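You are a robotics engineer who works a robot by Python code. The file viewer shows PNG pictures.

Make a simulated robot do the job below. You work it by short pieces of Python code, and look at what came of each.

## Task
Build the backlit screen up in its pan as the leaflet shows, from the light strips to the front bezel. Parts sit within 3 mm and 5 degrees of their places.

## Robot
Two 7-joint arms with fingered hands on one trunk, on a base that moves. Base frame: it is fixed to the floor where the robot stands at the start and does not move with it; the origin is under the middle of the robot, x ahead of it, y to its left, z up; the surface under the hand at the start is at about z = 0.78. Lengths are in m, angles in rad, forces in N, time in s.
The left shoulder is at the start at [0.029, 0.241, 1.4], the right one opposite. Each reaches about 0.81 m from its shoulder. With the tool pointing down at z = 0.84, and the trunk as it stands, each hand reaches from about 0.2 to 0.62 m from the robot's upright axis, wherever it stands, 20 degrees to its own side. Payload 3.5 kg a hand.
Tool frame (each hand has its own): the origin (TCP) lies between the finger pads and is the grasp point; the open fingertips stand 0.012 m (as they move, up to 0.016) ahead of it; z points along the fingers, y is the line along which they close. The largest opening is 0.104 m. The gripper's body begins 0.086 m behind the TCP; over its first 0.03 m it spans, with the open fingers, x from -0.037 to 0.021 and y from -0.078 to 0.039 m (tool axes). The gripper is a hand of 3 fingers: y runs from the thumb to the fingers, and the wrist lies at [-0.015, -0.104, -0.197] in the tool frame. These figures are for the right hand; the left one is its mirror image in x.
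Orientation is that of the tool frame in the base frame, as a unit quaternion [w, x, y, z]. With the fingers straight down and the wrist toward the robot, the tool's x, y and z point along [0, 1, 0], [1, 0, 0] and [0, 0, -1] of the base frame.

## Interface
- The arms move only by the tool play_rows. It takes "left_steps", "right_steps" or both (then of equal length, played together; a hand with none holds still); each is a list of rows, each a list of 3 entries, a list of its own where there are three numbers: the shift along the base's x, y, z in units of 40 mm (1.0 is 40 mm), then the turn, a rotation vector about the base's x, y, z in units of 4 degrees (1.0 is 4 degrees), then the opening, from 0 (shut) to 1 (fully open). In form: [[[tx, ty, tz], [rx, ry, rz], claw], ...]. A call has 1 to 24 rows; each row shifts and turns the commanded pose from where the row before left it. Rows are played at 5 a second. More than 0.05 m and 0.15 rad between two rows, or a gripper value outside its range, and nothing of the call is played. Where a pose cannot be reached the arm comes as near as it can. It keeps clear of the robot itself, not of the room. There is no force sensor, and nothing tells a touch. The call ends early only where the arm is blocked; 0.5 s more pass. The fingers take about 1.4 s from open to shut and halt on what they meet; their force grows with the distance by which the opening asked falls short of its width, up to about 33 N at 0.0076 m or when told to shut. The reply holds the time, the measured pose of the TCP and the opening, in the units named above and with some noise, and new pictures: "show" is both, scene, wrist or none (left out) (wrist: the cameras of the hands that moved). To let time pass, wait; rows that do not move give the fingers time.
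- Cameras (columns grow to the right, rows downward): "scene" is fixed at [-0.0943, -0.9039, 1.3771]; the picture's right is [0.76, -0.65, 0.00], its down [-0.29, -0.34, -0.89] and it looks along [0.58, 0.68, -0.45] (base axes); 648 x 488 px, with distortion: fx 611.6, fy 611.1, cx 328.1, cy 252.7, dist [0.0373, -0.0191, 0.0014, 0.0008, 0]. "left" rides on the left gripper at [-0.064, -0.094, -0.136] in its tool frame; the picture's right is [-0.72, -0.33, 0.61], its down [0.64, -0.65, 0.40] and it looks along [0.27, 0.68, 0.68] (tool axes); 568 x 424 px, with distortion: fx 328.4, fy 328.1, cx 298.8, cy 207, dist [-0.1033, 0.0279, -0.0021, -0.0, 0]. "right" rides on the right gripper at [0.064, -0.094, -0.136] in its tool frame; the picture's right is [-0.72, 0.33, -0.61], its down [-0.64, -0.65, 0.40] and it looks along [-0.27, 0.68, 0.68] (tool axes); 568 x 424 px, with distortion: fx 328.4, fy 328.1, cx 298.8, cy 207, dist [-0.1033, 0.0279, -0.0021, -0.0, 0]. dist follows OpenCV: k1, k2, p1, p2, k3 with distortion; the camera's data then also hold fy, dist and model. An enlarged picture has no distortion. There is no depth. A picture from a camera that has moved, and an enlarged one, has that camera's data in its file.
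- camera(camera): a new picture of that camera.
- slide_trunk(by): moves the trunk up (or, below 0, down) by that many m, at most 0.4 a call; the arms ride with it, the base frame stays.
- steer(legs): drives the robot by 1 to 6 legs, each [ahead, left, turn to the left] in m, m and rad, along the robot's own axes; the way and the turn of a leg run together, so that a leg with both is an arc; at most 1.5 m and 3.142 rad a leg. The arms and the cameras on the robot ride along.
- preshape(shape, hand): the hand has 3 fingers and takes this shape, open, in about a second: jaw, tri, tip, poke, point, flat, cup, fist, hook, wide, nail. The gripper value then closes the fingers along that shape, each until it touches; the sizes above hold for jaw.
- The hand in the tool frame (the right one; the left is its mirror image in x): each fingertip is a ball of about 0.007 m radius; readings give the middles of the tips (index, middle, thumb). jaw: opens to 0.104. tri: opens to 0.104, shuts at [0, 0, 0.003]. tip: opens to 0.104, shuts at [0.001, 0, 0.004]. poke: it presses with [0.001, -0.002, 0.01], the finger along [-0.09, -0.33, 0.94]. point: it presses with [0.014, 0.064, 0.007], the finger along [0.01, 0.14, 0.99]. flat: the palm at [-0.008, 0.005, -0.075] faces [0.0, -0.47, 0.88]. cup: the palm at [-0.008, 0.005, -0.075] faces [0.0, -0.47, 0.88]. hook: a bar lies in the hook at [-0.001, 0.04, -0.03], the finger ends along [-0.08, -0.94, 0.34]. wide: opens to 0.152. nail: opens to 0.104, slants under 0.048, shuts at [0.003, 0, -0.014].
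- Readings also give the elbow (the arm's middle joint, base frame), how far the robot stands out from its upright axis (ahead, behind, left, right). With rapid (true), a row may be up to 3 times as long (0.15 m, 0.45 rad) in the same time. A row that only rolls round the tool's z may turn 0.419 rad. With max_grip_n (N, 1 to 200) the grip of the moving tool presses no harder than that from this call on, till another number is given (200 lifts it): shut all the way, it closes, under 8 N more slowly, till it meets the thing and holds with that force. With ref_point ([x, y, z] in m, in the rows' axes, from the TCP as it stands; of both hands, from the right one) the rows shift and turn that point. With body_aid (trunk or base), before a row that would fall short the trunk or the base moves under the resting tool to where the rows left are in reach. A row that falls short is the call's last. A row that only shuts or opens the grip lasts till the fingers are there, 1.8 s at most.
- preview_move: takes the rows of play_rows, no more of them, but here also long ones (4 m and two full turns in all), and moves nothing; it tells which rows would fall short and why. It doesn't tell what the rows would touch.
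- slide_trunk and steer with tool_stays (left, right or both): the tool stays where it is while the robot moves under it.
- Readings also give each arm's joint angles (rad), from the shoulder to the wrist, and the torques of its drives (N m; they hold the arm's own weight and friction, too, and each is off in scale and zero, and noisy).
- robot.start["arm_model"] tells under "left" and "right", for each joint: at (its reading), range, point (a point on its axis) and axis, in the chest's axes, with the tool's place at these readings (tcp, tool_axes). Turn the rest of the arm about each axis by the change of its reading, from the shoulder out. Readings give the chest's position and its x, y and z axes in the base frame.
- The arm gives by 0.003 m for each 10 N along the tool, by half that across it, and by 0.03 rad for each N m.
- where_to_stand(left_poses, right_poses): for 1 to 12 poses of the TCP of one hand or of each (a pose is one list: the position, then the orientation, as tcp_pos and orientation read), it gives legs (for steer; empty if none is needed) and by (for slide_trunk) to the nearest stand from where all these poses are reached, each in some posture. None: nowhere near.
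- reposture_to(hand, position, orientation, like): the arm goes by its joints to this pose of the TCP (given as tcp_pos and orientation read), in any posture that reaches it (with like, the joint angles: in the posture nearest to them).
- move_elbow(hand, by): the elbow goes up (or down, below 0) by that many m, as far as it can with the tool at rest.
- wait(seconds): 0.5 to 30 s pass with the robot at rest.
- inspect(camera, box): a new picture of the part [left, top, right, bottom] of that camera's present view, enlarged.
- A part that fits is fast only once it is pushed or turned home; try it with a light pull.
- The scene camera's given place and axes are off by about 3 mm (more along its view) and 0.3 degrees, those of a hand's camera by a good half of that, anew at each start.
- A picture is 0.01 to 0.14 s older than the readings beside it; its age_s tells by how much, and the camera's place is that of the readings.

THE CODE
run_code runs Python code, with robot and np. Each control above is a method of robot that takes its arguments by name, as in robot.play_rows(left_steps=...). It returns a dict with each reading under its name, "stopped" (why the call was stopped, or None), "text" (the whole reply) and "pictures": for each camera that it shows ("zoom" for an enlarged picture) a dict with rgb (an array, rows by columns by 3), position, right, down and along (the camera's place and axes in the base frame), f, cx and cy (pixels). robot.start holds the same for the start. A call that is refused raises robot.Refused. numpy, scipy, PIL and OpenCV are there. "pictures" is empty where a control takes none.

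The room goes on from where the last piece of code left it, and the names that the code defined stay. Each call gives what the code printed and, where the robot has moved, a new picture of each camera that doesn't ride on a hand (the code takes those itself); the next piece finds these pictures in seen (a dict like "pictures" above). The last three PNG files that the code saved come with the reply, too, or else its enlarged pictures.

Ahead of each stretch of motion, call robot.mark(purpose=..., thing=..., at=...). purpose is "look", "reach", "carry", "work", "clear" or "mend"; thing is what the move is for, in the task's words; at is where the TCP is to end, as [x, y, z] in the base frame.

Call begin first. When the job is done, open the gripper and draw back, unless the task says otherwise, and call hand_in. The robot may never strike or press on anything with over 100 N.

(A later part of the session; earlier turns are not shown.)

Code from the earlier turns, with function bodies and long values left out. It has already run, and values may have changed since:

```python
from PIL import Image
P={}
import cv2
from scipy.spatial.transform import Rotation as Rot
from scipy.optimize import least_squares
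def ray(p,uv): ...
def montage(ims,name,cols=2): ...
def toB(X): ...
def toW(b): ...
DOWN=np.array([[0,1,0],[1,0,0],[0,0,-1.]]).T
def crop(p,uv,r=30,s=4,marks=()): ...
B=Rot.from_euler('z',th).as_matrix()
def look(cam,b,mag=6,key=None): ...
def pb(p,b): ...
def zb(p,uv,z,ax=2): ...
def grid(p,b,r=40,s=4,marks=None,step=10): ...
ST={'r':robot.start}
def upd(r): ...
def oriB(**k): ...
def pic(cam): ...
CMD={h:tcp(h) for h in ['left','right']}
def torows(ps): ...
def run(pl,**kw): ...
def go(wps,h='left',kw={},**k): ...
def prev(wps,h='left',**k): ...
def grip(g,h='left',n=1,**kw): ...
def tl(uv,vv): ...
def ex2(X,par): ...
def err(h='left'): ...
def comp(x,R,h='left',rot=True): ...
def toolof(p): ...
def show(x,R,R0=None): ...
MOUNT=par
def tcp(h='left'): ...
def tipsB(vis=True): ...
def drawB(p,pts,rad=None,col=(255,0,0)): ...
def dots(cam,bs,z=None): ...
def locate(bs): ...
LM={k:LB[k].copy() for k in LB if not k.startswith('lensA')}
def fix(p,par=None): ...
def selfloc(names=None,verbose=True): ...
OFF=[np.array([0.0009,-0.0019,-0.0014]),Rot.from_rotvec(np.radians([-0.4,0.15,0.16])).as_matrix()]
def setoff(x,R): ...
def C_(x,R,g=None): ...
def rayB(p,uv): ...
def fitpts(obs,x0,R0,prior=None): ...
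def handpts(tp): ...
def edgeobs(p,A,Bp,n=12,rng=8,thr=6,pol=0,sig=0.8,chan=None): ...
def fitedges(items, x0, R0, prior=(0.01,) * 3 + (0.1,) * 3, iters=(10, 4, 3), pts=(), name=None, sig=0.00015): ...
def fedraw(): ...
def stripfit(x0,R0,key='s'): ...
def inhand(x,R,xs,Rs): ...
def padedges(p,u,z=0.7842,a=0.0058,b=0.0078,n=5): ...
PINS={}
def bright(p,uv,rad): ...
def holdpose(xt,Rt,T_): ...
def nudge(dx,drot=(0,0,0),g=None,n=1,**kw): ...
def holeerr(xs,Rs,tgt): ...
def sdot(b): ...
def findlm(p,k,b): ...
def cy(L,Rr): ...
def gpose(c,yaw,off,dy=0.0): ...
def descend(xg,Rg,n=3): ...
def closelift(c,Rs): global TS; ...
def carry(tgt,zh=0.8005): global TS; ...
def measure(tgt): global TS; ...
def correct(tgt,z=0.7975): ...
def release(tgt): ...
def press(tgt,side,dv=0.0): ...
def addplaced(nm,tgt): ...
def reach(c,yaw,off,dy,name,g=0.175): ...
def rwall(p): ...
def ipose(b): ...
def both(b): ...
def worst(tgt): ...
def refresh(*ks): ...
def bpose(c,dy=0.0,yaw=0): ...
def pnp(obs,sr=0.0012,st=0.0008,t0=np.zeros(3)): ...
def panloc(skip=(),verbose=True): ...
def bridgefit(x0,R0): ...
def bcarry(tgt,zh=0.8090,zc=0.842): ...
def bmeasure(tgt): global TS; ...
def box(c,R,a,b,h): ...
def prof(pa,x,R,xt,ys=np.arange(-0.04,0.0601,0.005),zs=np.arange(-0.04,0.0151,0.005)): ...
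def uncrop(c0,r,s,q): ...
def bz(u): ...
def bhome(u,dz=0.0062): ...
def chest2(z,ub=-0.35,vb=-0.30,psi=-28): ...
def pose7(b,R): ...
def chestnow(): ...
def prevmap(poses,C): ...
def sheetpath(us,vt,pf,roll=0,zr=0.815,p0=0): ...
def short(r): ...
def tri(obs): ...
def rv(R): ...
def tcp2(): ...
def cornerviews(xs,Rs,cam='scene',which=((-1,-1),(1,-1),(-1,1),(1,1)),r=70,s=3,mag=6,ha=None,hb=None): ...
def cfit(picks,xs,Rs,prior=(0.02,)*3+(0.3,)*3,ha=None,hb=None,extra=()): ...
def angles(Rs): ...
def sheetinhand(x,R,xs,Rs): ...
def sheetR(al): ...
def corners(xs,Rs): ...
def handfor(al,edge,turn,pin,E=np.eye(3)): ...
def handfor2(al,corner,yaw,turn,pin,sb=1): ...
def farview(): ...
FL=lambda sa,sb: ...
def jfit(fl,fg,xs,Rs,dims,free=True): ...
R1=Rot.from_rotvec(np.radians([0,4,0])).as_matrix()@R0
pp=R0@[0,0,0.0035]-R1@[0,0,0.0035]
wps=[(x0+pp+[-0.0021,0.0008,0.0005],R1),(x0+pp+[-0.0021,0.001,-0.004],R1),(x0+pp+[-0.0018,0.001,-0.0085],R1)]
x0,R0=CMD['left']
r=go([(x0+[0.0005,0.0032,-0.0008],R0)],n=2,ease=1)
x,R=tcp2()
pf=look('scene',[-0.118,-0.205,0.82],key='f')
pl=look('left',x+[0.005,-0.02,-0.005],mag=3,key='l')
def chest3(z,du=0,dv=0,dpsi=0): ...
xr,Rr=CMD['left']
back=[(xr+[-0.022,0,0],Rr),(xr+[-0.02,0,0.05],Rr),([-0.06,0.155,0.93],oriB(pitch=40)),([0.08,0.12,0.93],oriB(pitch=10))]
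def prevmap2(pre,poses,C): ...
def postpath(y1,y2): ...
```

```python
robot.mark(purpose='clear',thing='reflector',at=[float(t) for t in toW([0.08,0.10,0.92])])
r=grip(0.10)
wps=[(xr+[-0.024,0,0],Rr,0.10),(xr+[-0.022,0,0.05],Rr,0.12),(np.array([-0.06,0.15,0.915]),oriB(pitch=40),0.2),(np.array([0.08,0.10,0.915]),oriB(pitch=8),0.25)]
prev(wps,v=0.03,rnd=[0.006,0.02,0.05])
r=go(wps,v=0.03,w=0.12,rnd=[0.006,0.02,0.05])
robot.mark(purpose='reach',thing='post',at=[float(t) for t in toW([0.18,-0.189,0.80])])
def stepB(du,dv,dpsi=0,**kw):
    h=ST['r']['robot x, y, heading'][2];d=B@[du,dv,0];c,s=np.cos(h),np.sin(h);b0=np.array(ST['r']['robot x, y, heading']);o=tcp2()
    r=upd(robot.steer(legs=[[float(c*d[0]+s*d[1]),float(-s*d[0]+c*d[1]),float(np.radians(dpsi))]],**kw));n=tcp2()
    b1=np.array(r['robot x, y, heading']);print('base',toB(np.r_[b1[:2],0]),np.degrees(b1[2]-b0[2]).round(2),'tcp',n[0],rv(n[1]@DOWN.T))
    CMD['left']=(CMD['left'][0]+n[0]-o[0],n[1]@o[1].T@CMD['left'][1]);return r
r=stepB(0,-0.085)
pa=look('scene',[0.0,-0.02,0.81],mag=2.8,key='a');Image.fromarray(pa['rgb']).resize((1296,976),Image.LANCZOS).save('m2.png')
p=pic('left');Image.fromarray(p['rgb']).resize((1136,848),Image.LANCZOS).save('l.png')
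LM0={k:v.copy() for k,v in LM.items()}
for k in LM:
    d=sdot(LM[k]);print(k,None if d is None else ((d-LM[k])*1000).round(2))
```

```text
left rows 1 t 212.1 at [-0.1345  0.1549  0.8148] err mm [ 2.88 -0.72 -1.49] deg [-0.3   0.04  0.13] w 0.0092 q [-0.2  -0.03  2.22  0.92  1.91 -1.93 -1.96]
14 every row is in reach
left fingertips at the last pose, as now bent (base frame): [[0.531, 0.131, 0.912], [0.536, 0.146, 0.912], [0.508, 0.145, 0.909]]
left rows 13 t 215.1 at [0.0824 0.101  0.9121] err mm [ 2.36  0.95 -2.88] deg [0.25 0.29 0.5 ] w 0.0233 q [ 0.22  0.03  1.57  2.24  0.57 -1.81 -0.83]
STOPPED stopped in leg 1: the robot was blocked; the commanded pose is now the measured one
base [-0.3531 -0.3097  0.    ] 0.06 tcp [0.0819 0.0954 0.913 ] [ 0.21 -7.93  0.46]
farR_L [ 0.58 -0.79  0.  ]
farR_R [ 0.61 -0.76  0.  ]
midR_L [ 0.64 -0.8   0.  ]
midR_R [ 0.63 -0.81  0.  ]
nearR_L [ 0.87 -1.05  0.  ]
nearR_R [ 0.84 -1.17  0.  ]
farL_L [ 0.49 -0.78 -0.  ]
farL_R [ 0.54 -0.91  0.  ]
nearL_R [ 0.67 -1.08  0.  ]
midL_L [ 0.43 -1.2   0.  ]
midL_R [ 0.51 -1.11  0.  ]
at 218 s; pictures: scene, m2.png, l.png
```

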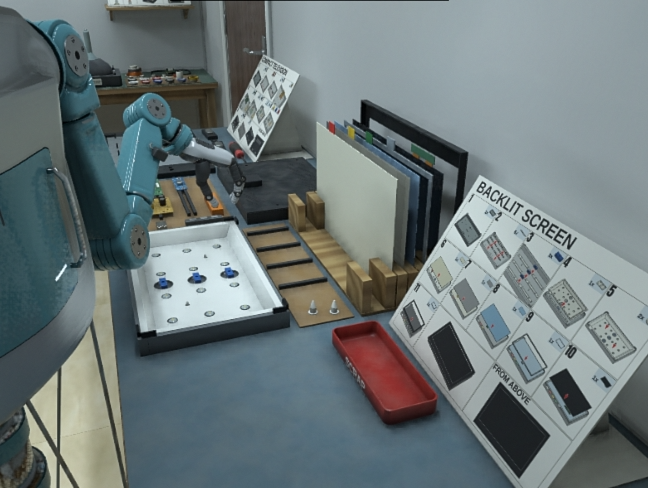

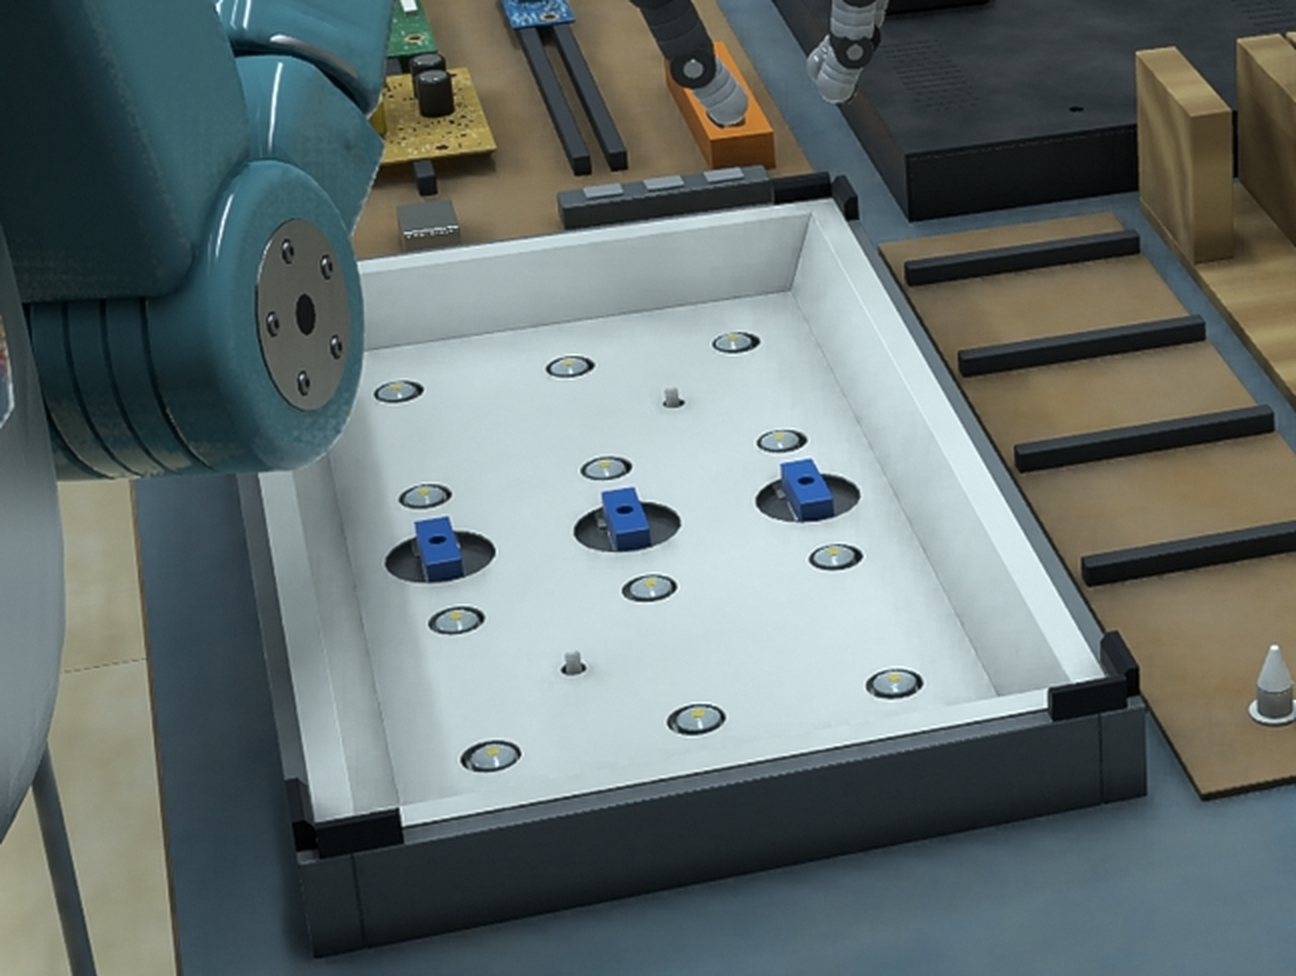

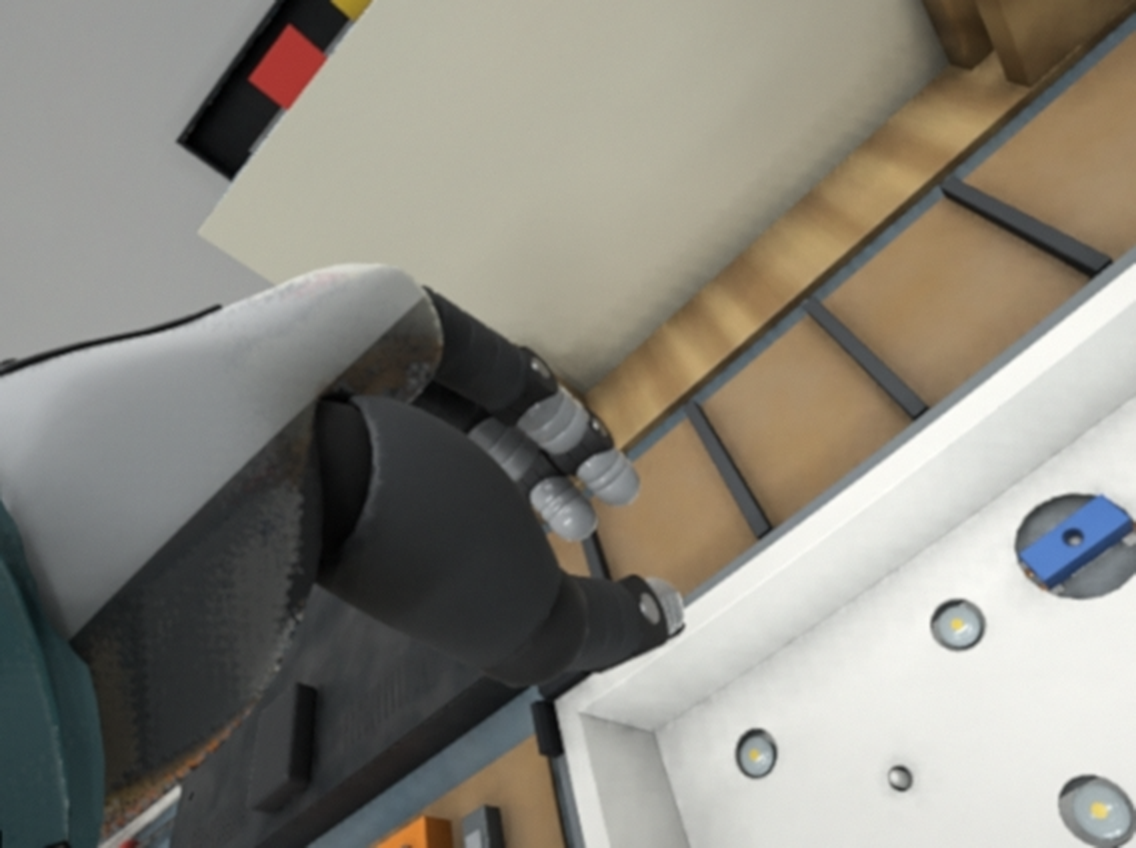

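```python
print(ST['r']['text'])
pr=pic('right');Image.fromarray(pr['rgb']).resize((1136,848),Image.LANCZOS).save('r.png')
z=robot.inspect(camera='right',box=[0,212,284,424])['pictures']['zoom'];P['rz']=z;Image.fromarray(z['rgb']).resize((1136,848),Image.LANCZOS).save('r2.png')
z=robot.inspect(camera='scene',box=[0,300,250,488])['pictures']['zoom'];Image.fromarray(z['rgb']).save('s2.png')
print(robot.start['text'][:1500])
```

```text
time: 218.3
left_tcp_pos: [0.5175, 0.1353, 0.9137]
left_orientation: [0.056, 0.818, 0.572, 0.042]
left_grip_width: 0.0233
left_shape: jaw
left_fingertips: [[-0.0055, 0.0197, 0.0039], [0.0109, 0.0196, 0.0038], [0.0001, -0.0202, 0.0029]]
left_joint angles: [0.227, 0.028, 1.576, 2.238, 0.572, -1.812, -0.831]
left_joint torques: [1.66, 5.48, -0.68, 3.97, 0.46, 0.42, 0.05]
left_elbow: [0.2388, 0.0226, 0.9401]
right_tcp_pos: [-0.0943, -0.4897, 0.8281]
right_orientation: [-0.001, 0.977, 0.214, 0.002]
right_grip_width: 0.1034
right_shape: jaw
right_fingertips: [[0.0061, 0.0577, 0.0034], [-0.0102, 0.059, 0.0044], [0.0003, -0.0595, 0.0024]]
right_joint angles: [-0.632, 0.145, 0.199, 2.485, 0.059, -1.147, 0.309]
right_joint torques: [-1.4, 1.76, 0.9, 5.35, -0.02, 0.48, 0.01]
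right_elbow: [-0.3295, -0.1878, 0.9975]
trunk travel left (down, up): [-0.334, 0.42]
robot x, y, heading: [-0.0317, -0.0921, -0.847]
stands out: [0.333, 0.24, 0.604, 0.354]
chest position: [-0.0065, -0.115, 1.2402]
chest axes: [[0.6566, -0.7474, -0.1014], [0.7512, 0.66, -0.0001], [0.067, -0.0762, 0.9948]]
stopped in leg 1: the robot was blocked; the commanded pose is now the measured one
time: 0.0
left_tcp_pos: [0.3724, 0.171, 1.1374]
left_orientation: [0.0, 0.707, 0.707, 0.001]
left_grip_width: 0.1036
left_shape: jaw
left_fingertips: [[-0.0059, 0.0584, 0.0031], [0.0108, 0.0589, 0.0039], [-0.0003, -0.0596, 0.0017]]
left_joint angles: [0.253, 0.168, -0.321, 2.443, 0.019, -1.997, 0.368]
left_joint torques: [6.84, -0.26, 1.14, 3.04, -0.24, 0.54, 0.07]
left_elbow: [0.123, 0.2812, 1.1148]
right_tcp_pos: [0.4234, -0.2081, 1.0749]
right_orientation: [0.0, 0.707, 0.707, 0.0]
right_grip_width: 0.1034
right_shape: jaw
right_fingertips: [[0.0061, 0.0577, 0.0034], [-0.0102, 0.059, 0.0044], [0.0003, -0.0595, 0.0024]]
right_joint angles: [0.175, 0.169, -0.169, 2.187, 0.066, -1.669, 0.237]
right_joint torques: [7.58, 0.89, 0.87, 4.74, -0.04, 0.51, 0.03]
right_elbow: [0.1008, -0.2851, 1.1102]
trunk travel left (down, up): [-0.494, 0.26]
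robot x, y, heading: [0.0031, 0.0002, 0.003]
stands out: [0.5, 0.24, 0.343, 0.343]
chest position: [0.0092, 0.0006, 1.4007]
chest axes: [[0.9997, 0.0, -0.0242], [0.0, 1.0, 0.0], [0.0242, 0.0, 0.9997]]
at 218 s; pictures: r.png, r2.png, s2.png
```

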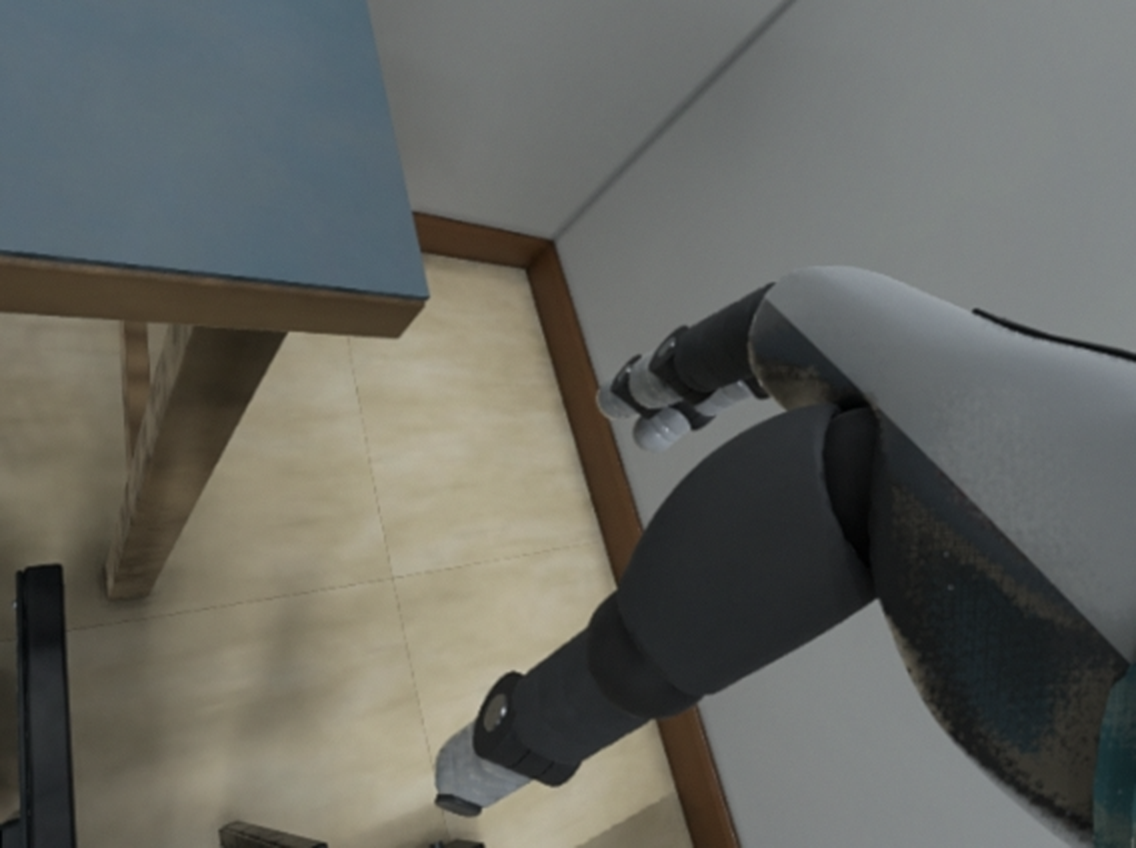

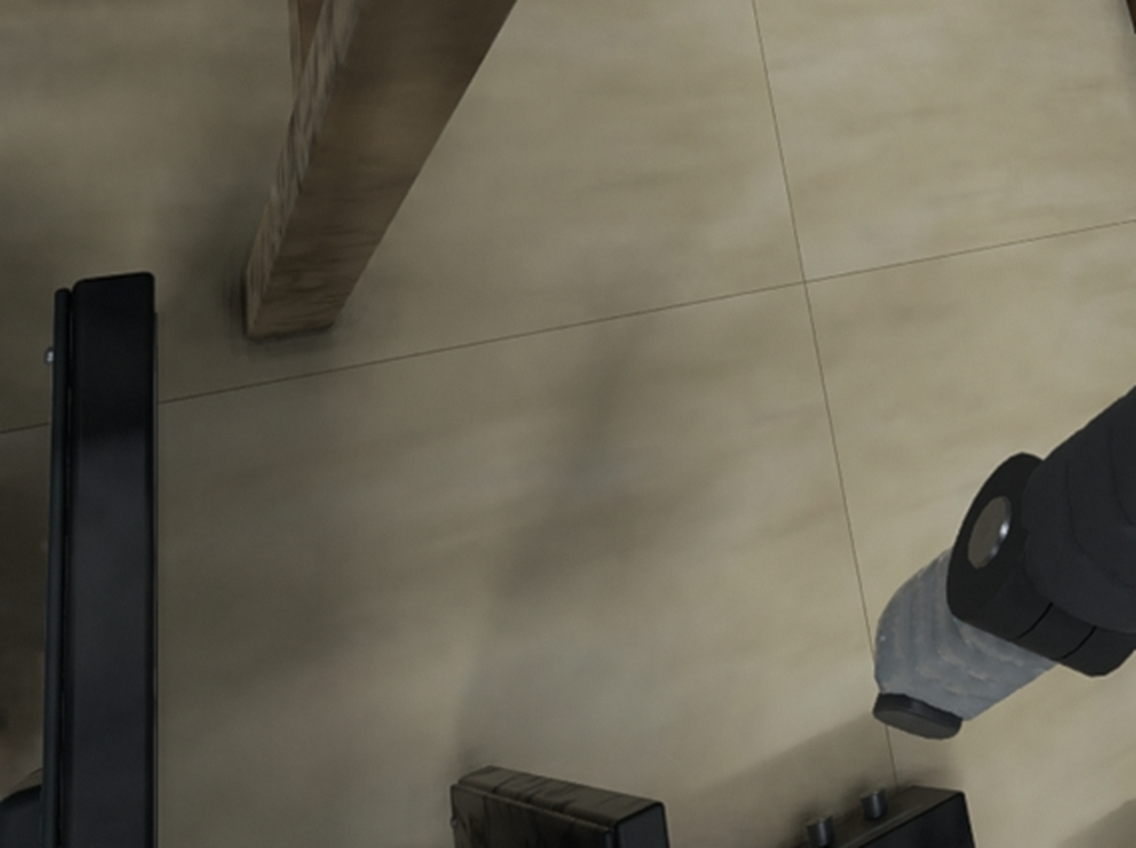

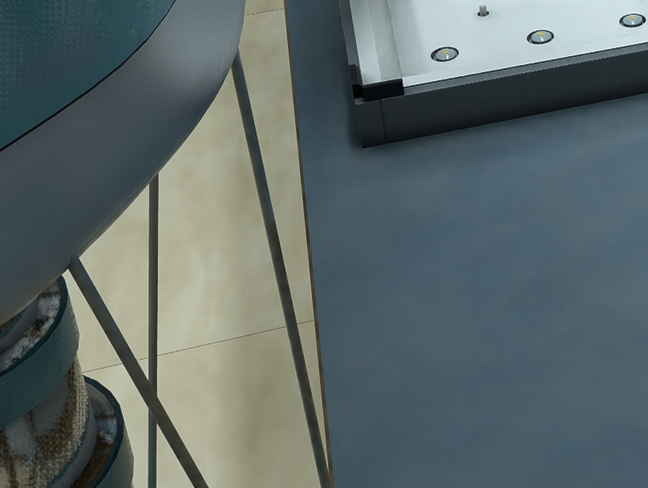

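```python
pr=pic('right');old=dict(pr);old['position']=np.array(pr['position'])+[0.001,0.004,0.0895]
def rr(p,uv):
    o,d=ray(p,np.array(uv,float));return toB(o),d@B
def tri_(rs):
    A=np.zeros((3,3));b=np.zeros(3)
    for o,d in rs:M=np.eye(3)-np.outer(d,d);A+=M;b+=M@o
    X_=np.linalg.solve(A,b);return X_,[round(float(np.linalg.norm(np.cross(X_-o,d))),4) for o,d in rs]
print(toB(pr['position']))
print('bar end',tri_([rr(old,(28.5,297)),rr(pr,(30.5,282.5))]))
print('leg foot',tri_([rr(old,(54,305)),rr(pr,(54,299))]))
print('box',tri_([rr(old,(113,408.5)),rr(pr,(118,411))]))
z=P['rz'];ax=toB(np.r_[ST['r']['robot x, y, heading'][:2],0]);hd=np.radians(-28);Mh=np.array([[np.cos(hd),np.sin(hd)],[-np.sin(hd),np.cos(hd)]])
for nm,uv in[('bar end',(153,272)),('bar end l',(75,281)),('bar low',(157,845)),('leg',(250,340)),('leg2',(330,330)),('box a',(490,767)),('box b',(663,803)),('box c',(452,785)),('pins',(875,800)),('box2',(963,793))]:
    o,d=rr(z,(np.array(uv)+0.5)/2-0.5)
    print(nm,[((o+d*(h-o[2])/d[2])[:2].round(3),(Mh@((o+d*(h-o[2])/d[2])-ax)[:2]).round(3)) for h in(0,0.15,0.3)])
```

```text
[-0.2924 -0.5921  0.9644]
bar end (array([-0.1804, -0.5967,  0.4942]), [0.0029, 0.0029])
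leg foot (array([-0.1038, -0.6558, -0.0366]), [0.0003, 0.0003])
box (array([-0.4117, -0.7756, -0.0778]), [0.0, 0.0])
bar end [(array([-0.063, -0.608]), array([ 0.396, -0.127])), (array([-0.098, -0.606]), array([ 0.364, -0.142])), (array([-0.134, -0.603]), array([ 0.331, -0.156]))]
bar end l [(array([-0.062, -0.572]), array([ 0.38 , -0.095])), (array([-0.098, -0.575]), array([ 0.35 , -0.115])), (array([-0.134, -0.579]), array([ 0.32 , -0.134]))]
bar low [(array([-0.379, -0.606]), array([ 0.116, -0.274])), (array([-0.365, -0.604]), array([ 0.127, -0.266])), (array([-0.352, -0.602]), array([ 0.138, -0.257]))]
leg [(array([-0.115, -0.654]), array([ 0.372, -0.192])), (array([-0.142, -0.645]), array([ 0.343, -0.197])), (array([-0.17 , -0.635]), array([ 0.314, -0.201]))]
leg2 [(array([-0.117, -0.696]), array([ 0.39, -0.23])), (array([-0.144, -0.68 ]), array([ 0.358, -0.229])), (array([-0.171, -0.664]), array([ 0.326, -0.227]))]
box a [(array([-0.405, -0.764]), array([ 0.167, -0.425])), (array([-0.387, -0.737]), array([ 0.17 , -0.393])), (array([-0.37, -0.71]), array([ 0.173, -0.362]))]
box b [(array([-0.466, -0.86 ]), array([ 0.159, -0.539])), (array([-0.439, -0.819]), array([ 0.163, -0.49 ])), (array([-0.412, -0.777]), array([ 0.167, -0.44 ]))]
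box c [(array([-0.406, -0.743]), array([ 0.156, -0.408])), (array([-0.389, -0.72 ]), array([ 0.161, -0.379])), (array([-0.371, -0.696]), array([ 0.166, -0.35 ]))]
pins [(array([-0.524, -1.003]), array([ 0.174, -0.692])), (array([-0.488, -0.939]), array([ 0.176, -0.619])), (array([-0.452, -0.875]), array([ 0.178, -0.546]))]
box2 [(array([-0.549, -1.072]), array([ 0.185, -0.764])), (array([-0.509, -0.997]), array([ 0.185, -0.68 ])), (array([-0.469, -0.922]), array([ 0.185, -0.595]))]
at 218 s; pictures: none, as the robot has not moved
```

```python
print({k:np.round(v,4) for k,v in MOUNT.items()} if isinstance(MOUNT,dict) else MOUNT)
x,R=tcp2();CMD['left']=(x-np.array([0.001,0,-0.001]),R)
Cn=chestnow()
print([(y,short(prevmap2([],postpath(0,y),Cn))) for y in(-30,-45,-60)])
def sheetpath2(us,vt,pf,roll=0,zr=0.815,p0=0):
    L=0.255;ps=[([us-0.03,vt,1.08],oriB(pitch=p0,roll=roll)),([us,vt,1.043],oriB(pitch=p0,roll=roll)),([us,vt,1.13],oriB(pitch=p0,roll=roll)),([0.15,vt,1.12],oriB(pitch=12,roll=roll))]
    for al,p_ in((22,27),(32,38),(45,49),(60,0.5*(52+pf)),(75,pf-2),(90,pf)):
        a=np.radians(al);ps.append(([0.1205-L*np.sin(a),vt,zr+L*np.cos(a)],oriB(pitch=p_,roll=roll)))
    ps.append((np.array(ps[-1][0])+[-0.025,0,0],ps[-1][1]));return ps
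print(rv(oriB(roll=10)@DOWN.T),oriB(roll=10)[:,2])
for z in(1.24,1.21):
    print(z,[(ro,short(prevmap2([],sheetpath2(0.327,0.108,65,roll=ro),chest3(z)))) for ro in(0,-5,-10,-15)])
ps_=pic('scene');print('table far end',zb(ps_,(95,137),0.779))
```

```text
{'scene': array([ 0.0016,  0.0002, -0.0014,  0.0035,  0.0038, -0.0024]), 'left': array([ 0.0011,  0.    , -0.0004,  0.0001,  0.0011,  0.0025]), 'right': array([ 0.0003, -0.0012,  0.0004,  0.    , -0.0025,  0.0022])}
[(-30, '10:j4 at'), (-45, 'ok'), (-60, 'ok')]
[10. -0.  0.] [ 0.      0.1736 -0.9848]
1.24 [(0, '9:self'), (-5, '9:self'), (-10, '9:self'), (-15, '9:self')]
1.21 [(0, '9:self'), (-5, '9:self'), (-10, '9:self'), (-15, '9:self')]
table far end [-0.1615  1.1852  0.779 ]
at 218 s; pictures: scene
```

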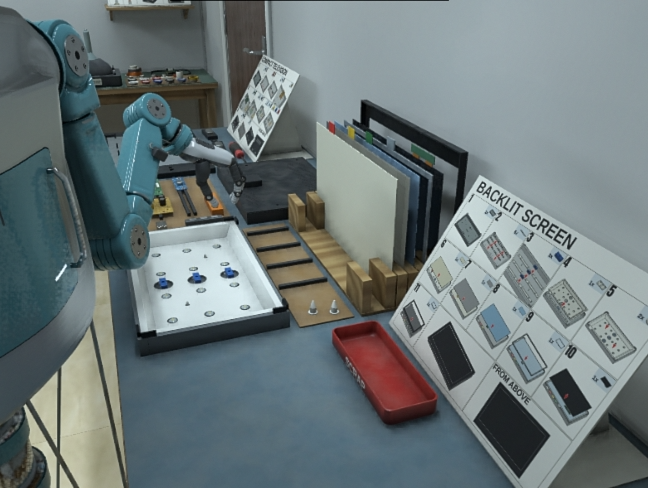

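```python
A_=[];b_=[]
for k in LM:
    d=sdot(LM0[k])
    if d is not None:
        q=LM0[k];A_+=[[1,0,-q[1]],[0,1,q[0]]];b_+=list((d-q)[:2])
PAN=np.linalg.lstsq(np.array(A_),np.array(b_),rcond=None)[0];print('pan shift mm',PAN[:2]*1000,'deg',np.degrees(PAN[2]))
def panp(q):
    q=np.array(q,float);return q+[PAN[0]-PAN[2]*q[1],PAN[1]+PAN[2]*q[0],0]
for k in LM:LM[k]=panp(LM0[k])
PL=panp(PINS.pop('pL'));PR=panp(PINS.pop('pR'));print(PL,PR)
for k in('tp1','tp2'):
    pa=look('scene',PINS[k]);uv=findlm(pa,k,PINS[k]);print(k,PINS[k],zb(pa,uv,0.8076))
PINS['tp1']=np.array([0.1801,-0.1888,0.8076])
def postpose(c,yaw,z):
    Rg=oriB(pitch=1.0,yaw=yaw);xg=np.array(c,float)-Rg@[0.002,0.0012,0];xg[2]=z;return xg,Rg
a,b=oriB(yaw=-75),oriB(yaw=-45)
pp=[([0.18,-0.189,0.85],a),([0.18,-0.189,0.797],a),([0.18,-0.189,0.85],a),([0.0324,0.092,0.85],b),([0.0324,0.092,0.80],b),([0.0324,0.092,0.85],b),([0.2165,-0.2,0.85],a),([0.2165,-0.2,0.797],a),([0.2,-0.2,0.845],a),([-0.0326,-0.092,0.845],b),([-0.0326,-0.092,0.80],b),([-0.0326,-0.092,0.85],b)]
print(short(prevmap2([],pp,Cn)))
xg,Rg=postpose(PINS['tp1'],-75,0.826)
robot.mark(purpose='reach',thing='post',at=[float(t) for t in toW([xg[0],xg[1],0.7995])])
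OFF[0]=np.array([0.0015,-0.0005,-0.0012]);OFF[1]=Rot.from_rotvec(np.radians([0,0.1,0.2])).as_matrix()
wps=[C_(xg+[0,0,0.03],Rg,0.25),C_(xg,Rg,0.25)]
r=go(wps,v=0.034,w=0.13,rnd=0.025)
x,R=panloc();print((x-xg)*1000)
pa=look('scene',[0.19,-0.19,0.80],key='a');p=pic('left');montage([pa['rgb'],p['rgb']],'m1.png')
```

```text
pan shift mm [ 0.6038 -0.9573] deg 0.06659825061178974
[0.0329 0.0909 0.7957] [-0.0319 -0.093   0.7957]
tp1 [ 0.18   -0.189   0.8076] [ 0.1798 -0.1889  0.8076]
tp2 [ 0.2169 -0.2004  0.8076] [ 0.2167 -0.2006  0.8076]
ok
left rows 13 t 221.4 at [ 0.1771 -0.1855  0.8266] err mm [ 0.7   2.18 -0.65] deg [-0.06 -0.04  0.07] w 0.0234 q [ 0.13  0.37  0.37  1.74  0.93 -1.55 -1.02]
loc [] max res 0.0 [ 0.1772 -0.1855  0.827 ] [ -0.61  -1.01 -75.13] vs cmd [ 0.83  2.14 -0.22]
[-0.6695  2.6395  0.9774]
at 221 s; pictures: scene, m1.png
```

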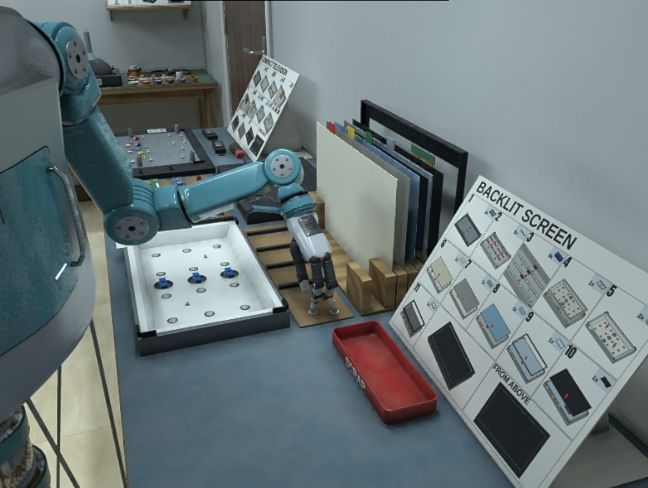

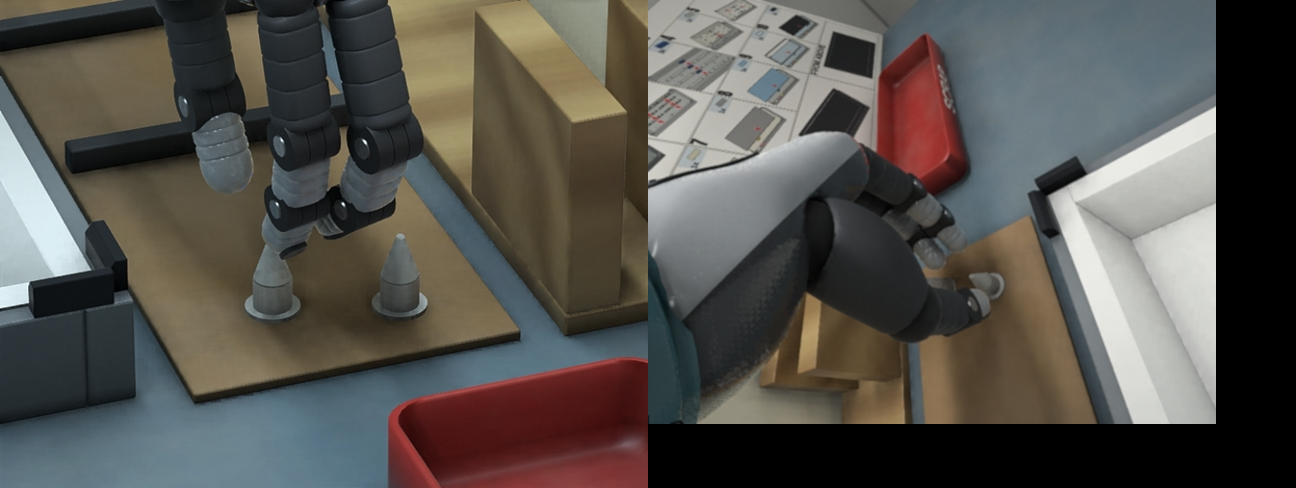

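```python
def ring(p,c,r,n=36,R=np.eye(3)):
    t=np.linspace(0,2*np.pi,n,endpoint=False);return pb(p,np.array(c)+np.c_[r*np.cos(t),r*np.sin(t),0*t]@R.T)
def drawpost(p,base,R=np.eye(3)):
    im=p['rgb'].copy()
    for r_,h in((0.0085,0.0),(0.0085,0.0012),(0.006,0.011),(0.0012,0.0243)):
        for uv in ring(p,np.array(base)+R@[0,0,h],r_,R=R):cv2.circle(im,(int(uv[0]*16),int(uv[1]*16)),10,(255,0,0),-1,cv2.LINE_AA,4)
    return im
base=np.r_[PINS['tp1'][:2],0.7832]
pl=look('left',base+[0,0,0.01],mag=6,key='l');pa=look('scene',base+[0,0,0.01],key='a')
montage([drawpost(pl,base),drawpost(pa,base)],'m1.png')
```

```text
at 221 s; pictures: m1.png
```

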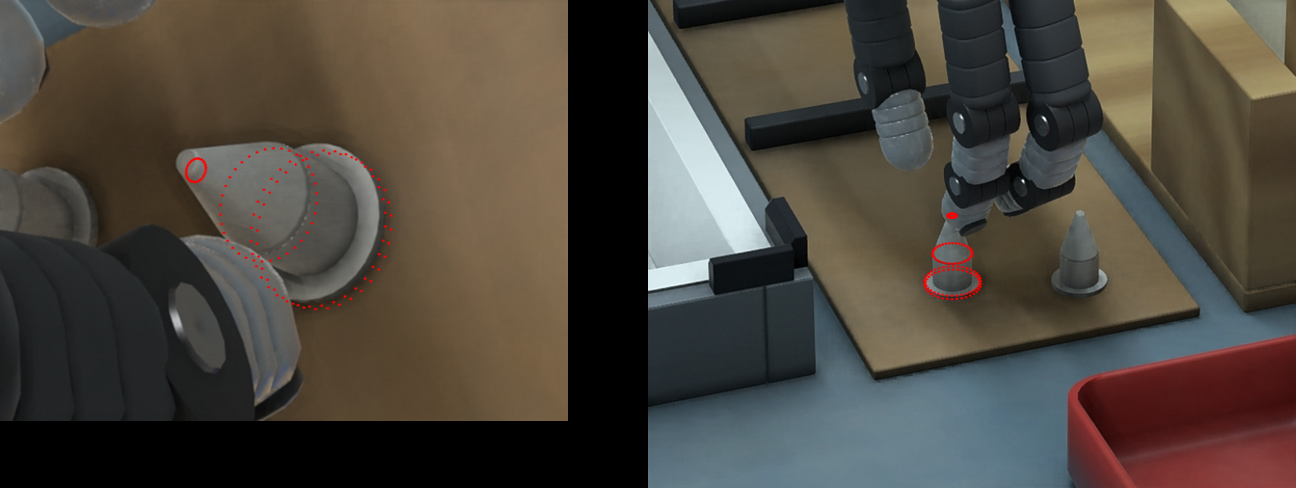

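```python
setoff(x,R);xg,Rg=postpose(PINS['tp1']+[0.0003,-0.0005,0],-75,0.7996)
r=go([C_(xg+[0,0,0.014],Rg,0.23),C_(xg,Rg,0.22)],n=5,ease=1.5,rnd=0.005)
x,R=tcp2();print((x-xg)*1000)
pl=look('left',base+[0,0,0.01],mag=4,key='l');i1=drawpost(pl,base)
r=grip(0.0,max_grip_n=2);print(r['left_fingertips'])
pl=look('left',base+[0,0,0.01],mag=4,key='l');pa=look('scene',base+[0,0,0.01],key='a')
montage([i1,drawpost(pl,base),drawpost(pa,base)],'m1.png',cols=2)
```

```text
left rows 5 t 222.7 at [ 0.1791 -0.1888  0.7988] err mm [ 1.74  2.05 -1.07] deg [ 0.03 -0.18 -0.05] w 0.022 q [ 0.13  0.35  0.34  1.66  0.92 -1.48 -1.08]
[ 0.8889  0.2214 -0.7212]
left rows 1 t 223.8 at [ 0.1792 -0.1889  0.799 ] err mm [ 1.89  1.88 -0.82] deg [ 0.02 -0.2  -0.02] w 0.0032 q [ 0.13  0.35  0.34  1.66  0.92 -1.48 -1.08]
[[-0.0063, 0.0103, 0.0038], [0.011, 0.0044, 0.0036], [-0.0001, -0.0144, 0.0027]]
at 224 s; pictures: scene, m1.png
```

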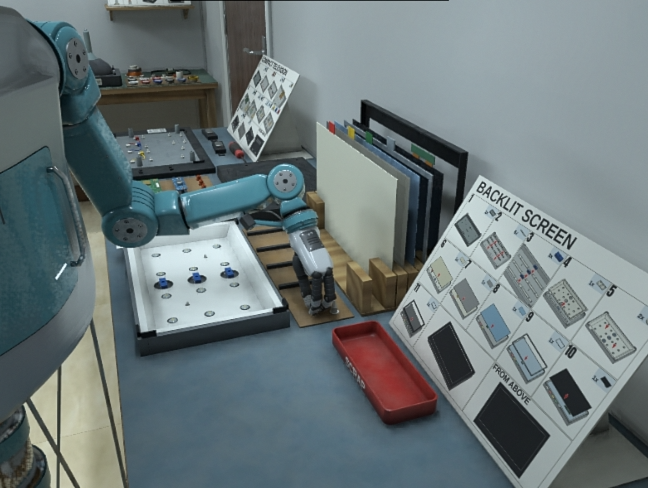

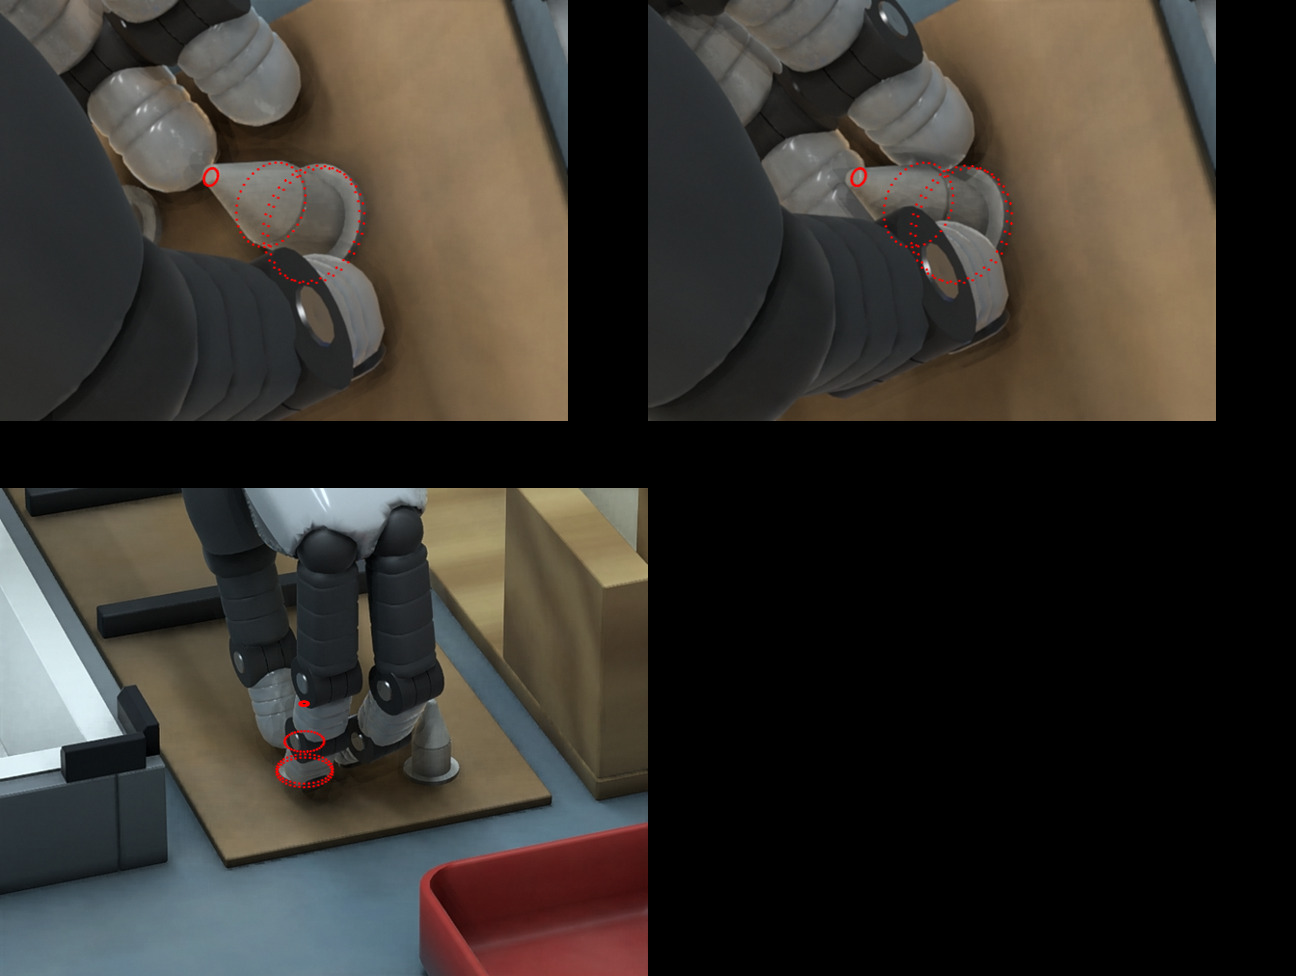

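```python
x,R=tcp2();setoff(x,R);PINS.pop('tp1')
TP=((base+[0.0003,-0.0003,0]-x)@R,R.T);print(TP[0])
Rh=oriB(pitch=1.0,yaw=-45);xh=np.r_[PL[:2],0.7990]-Rh@TP[0]
robot.mark(purpose='carry',thing='post',at=[float(t) for t in toW([xh[0],xh[1],0.805])])
w1=C_([x[0],x[1],0.846],R);OFF[0]=np.array([0.0018,0.0,-0.0012]);OFF[1]=np.eye(3)
r=go([w1,C_([xh[0],xh[1],0.846],Rh),C_(xh,Rh)],v=0.03,rnd=0.016);print(r['left_fingertips'])
x,R=panloc();pb0=x+R@TP[0];print(pb0,PL)
pl=look('left',pb0+[0,0,0.005],mag=5,key='l');pa=look('scene',pb0+[0,0,0.005],key='a')
montage([drawpost(pl,pb0),cv2.resize(drawpost(pa,pb0)[122:366,162:486],None,fx=2,fy=2,interpolation=cv2.INTER_CUBIC),pl['rgb'],crop(pa,pb(pa,pb0),60,4)],'m1.png',cols=2)
```

```text
[0.001  0.0005 0.0159]
left rows 15 t 227.2 at [0.0318 0.0904 0.8141] err mm [ 1.96 -0.39 -2.04] deg [-0.22 -0.11  0.14] w 0.0 q [-0.45  0.23  1.18  1.8   1.24 -1.53 -1.25]
[[-0.0074, 0.0078, 0.0046], [0.0102, 0.0058, 0.0027], [0.0012, -0.012, 0.0038]]
loc 9 max res 0.3 [0.0298 0.0919 0.8143] [ -0.57  -1.25 -44.87] vs cmd [-0.06  1.11 -1.77]
[0.0311 0.0919 0.7984] [0.0329 0.0909 0.7957]
at 227 s; pictures: scene, m1.png
```

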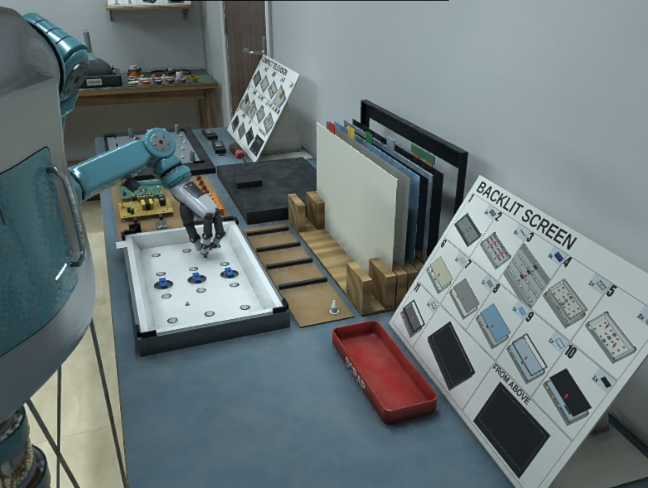

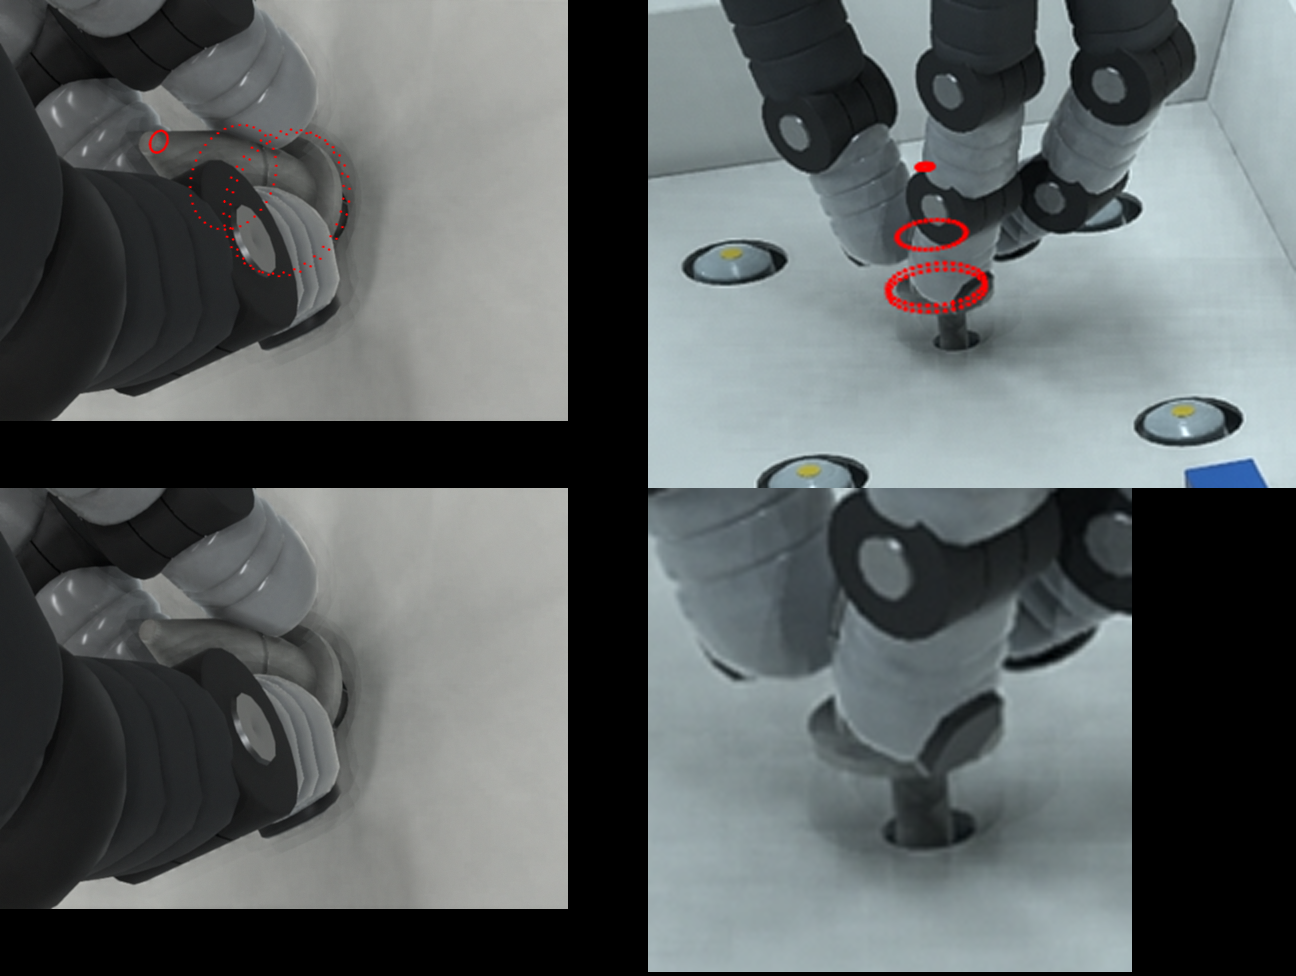

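```python
pl=look('left',pb0+[0,0,0.008],mag=6,key='l');pa=P['a']
def stretch(im):
    lo,hi=np.percentile(im,1),np.percentile(im,99.5);return np.clip((im.astype(float)-lo)/(hi-lo)*255,0,255).astype(np.uint8)
q=dict(pl);q['rgb']=stretch(pl['rgb'])
montage([grid(q,pb0+[0,0,0.009],150,2,marks=[],step=10),grid(pa,pb0+[0,0,-0.002],37,8,marks=[],step=5)],'m1.png')
```

```text
at 227 s; pictures: m1.png
```

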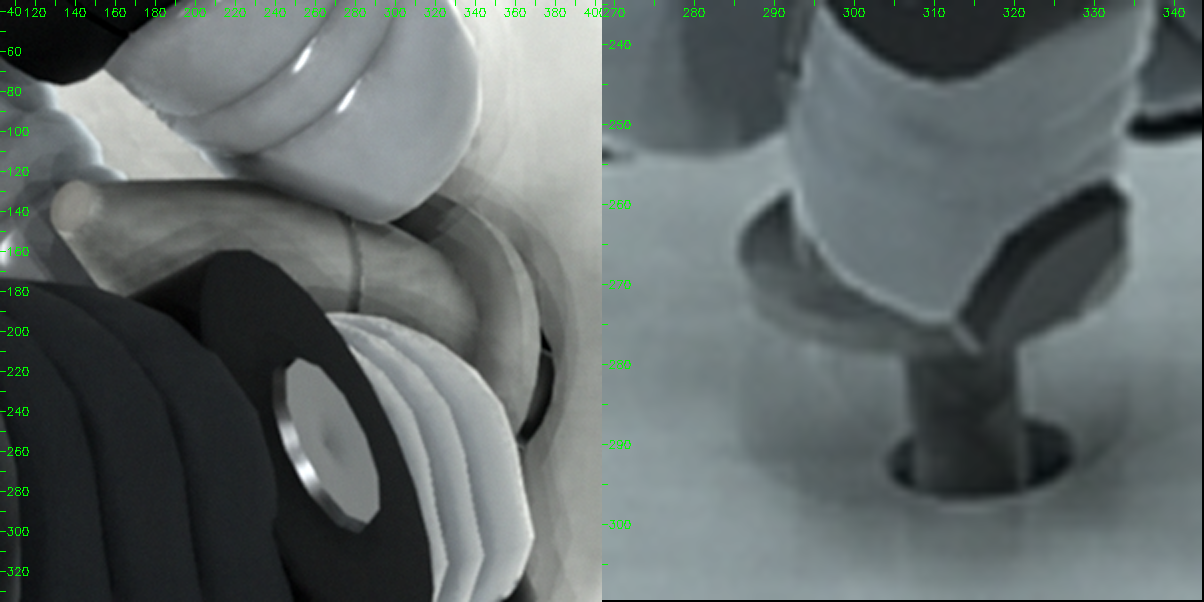

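```python
def circfit(obs,b0,prior=(0.002,0.002,0.0015,0.05,0.05)):
    rs=[(rayB(p,np.array(uv,float)),r_,h) for p,uv,r_,h in obs];t=np.linspace(0,2*np.pi,721)
    def f(z):
        Rn=Rot.from_rotvec([z[3],z[4],0]).as_matrix();o=[]
        for (oo,d),r_,h in rs:
            c=b0+z[:3]+Rn@[0,0,h]
            if r_==0:o+=list(np.cross(c-oo,d)/0.00015)
            else:
                n=Rn[:,2];q=oo+d*((c-oo)@n)/(d@n);e=q-c;L=np.linalg.norm(e);tg=np.cross(n,e/L);N=np.cross(d,tg);N/=np.linalg.norm(N);o.append((L-r_)*abs(N@e/L)/0.00015)
        return np.r_[o,z/np.array(prior)]
    s=least_squares(f,np.zeros(5),x_scale=1e-3,loss='soft_l1');print('res mm',(s.fun[:-5]*0.15).round(2),'tilt',np.degrees(s.x[3:]).round(1))
    return b0+s.x[:3],Rot.from_rotvec([s.x[3],s.x[4],0]).as_matrix()
obs=[(pl,(139.5,138),0,0.0243)]+[(pl,uv,0.006,0.011) for uv in[(277.5,145),(281,170),(280,188)]]+[(pl,uv,0.0085,0.0012) for uv in[(323,131),(345,146),(361,168),(369,195),(370,215),(367,240)]]+[(pa,(285.7,264.5),0.0085,0.0012)]+[(pa,uv,0.0085,0) for uv in[(290,274),(300,277.8),(306,278.5)]]
pbm,Rp=circfit(obs,pb0);print(pbm,((pbm-PL)*1000).round(2),'pin by scene',zb(pa,(313.7,283),PL[1],ax=1),'hole',zb(pa,(315.8,291.8),PL[1],ax=1))
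TP=((pbm-x)@R,R.T@Rp);print(TP[0])
```

```text
res mm [-0.04 -0.04 -0.04  0.   -0.13 -0.02  0.04 -0.16  0.04  0.32  0.53  0.84 -0.19 -0.3  -0.07 -0.01] tilt [1.  2.2]
[0.0323 0.0925 0.7976] [-0.62  1.62  1.94] pin by scene [0.033  0.0909 0.7922] hole [0.0334 0.0909 0.7886]
[0.0022 0.0009 0.0167]
at 227 s; pictures: none, as the robot has not moved
```

```python
x0,R0=CMD['left'];d=np.array([0.0006,-0.0014,0])
r=run({'left':[(x0,R0,0.0),(x0+d,R0,0.0),(x0+d+[0,0,-0.003],R0,0.0),(x0+d+[0,0,-0.0065],R0,0.0),(x0+d+[0,0,-0.0085],R0,0.0)]});print(r['left_fingertips'])
def postview(base):
    pl=look('left',base+[0,0,0.008],mag=6,key='l');pa=look('scene',base+[0,0,0.005],key='a');q=dict(pl);q['rgb']=stretch(pl['rgb'])
    q2=dict(pl);q2['rgb']=drawpost(q,base);a2=dict(pa);mk=list(ring(pa,base+[0,0,0.0012],0.0085,n=8))
    montage([grid(q2,base+[0,0,0.009],150,2,marks=[],step=10),grid(pa,base+[0,0,0.003],37,8,marks=mk,step=5)],'m1.png')
x,R=panloc();print(x+R@TP[0]);postview(np.r_[PL[:2],0.7886])
```

```text
left rows 4 t 228.3 at [0.0317 0.091  0.8066] err mm [ 1.3   1.62 -0.97] deg [-0.15 -0.06  0.15] w 0.0 q [-0.45  0.22  1.17  1.78  1.23 -1.51 -1.26]
[[-0.0074, 0.0078, 0.0046], [0.0102, 0.0058, 0.0027], [0.0012, -0.012, 0.0038]]
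loc 9 max res 0.27 [0.0308 0.0907 0.8068] [ -0.52  -1.18 -44.93] vs cmd [ 0.32  1.36 -0.77]
[0.0332 0.0914 0.7901]
at 228 s; pictures: scene, m1.png
```

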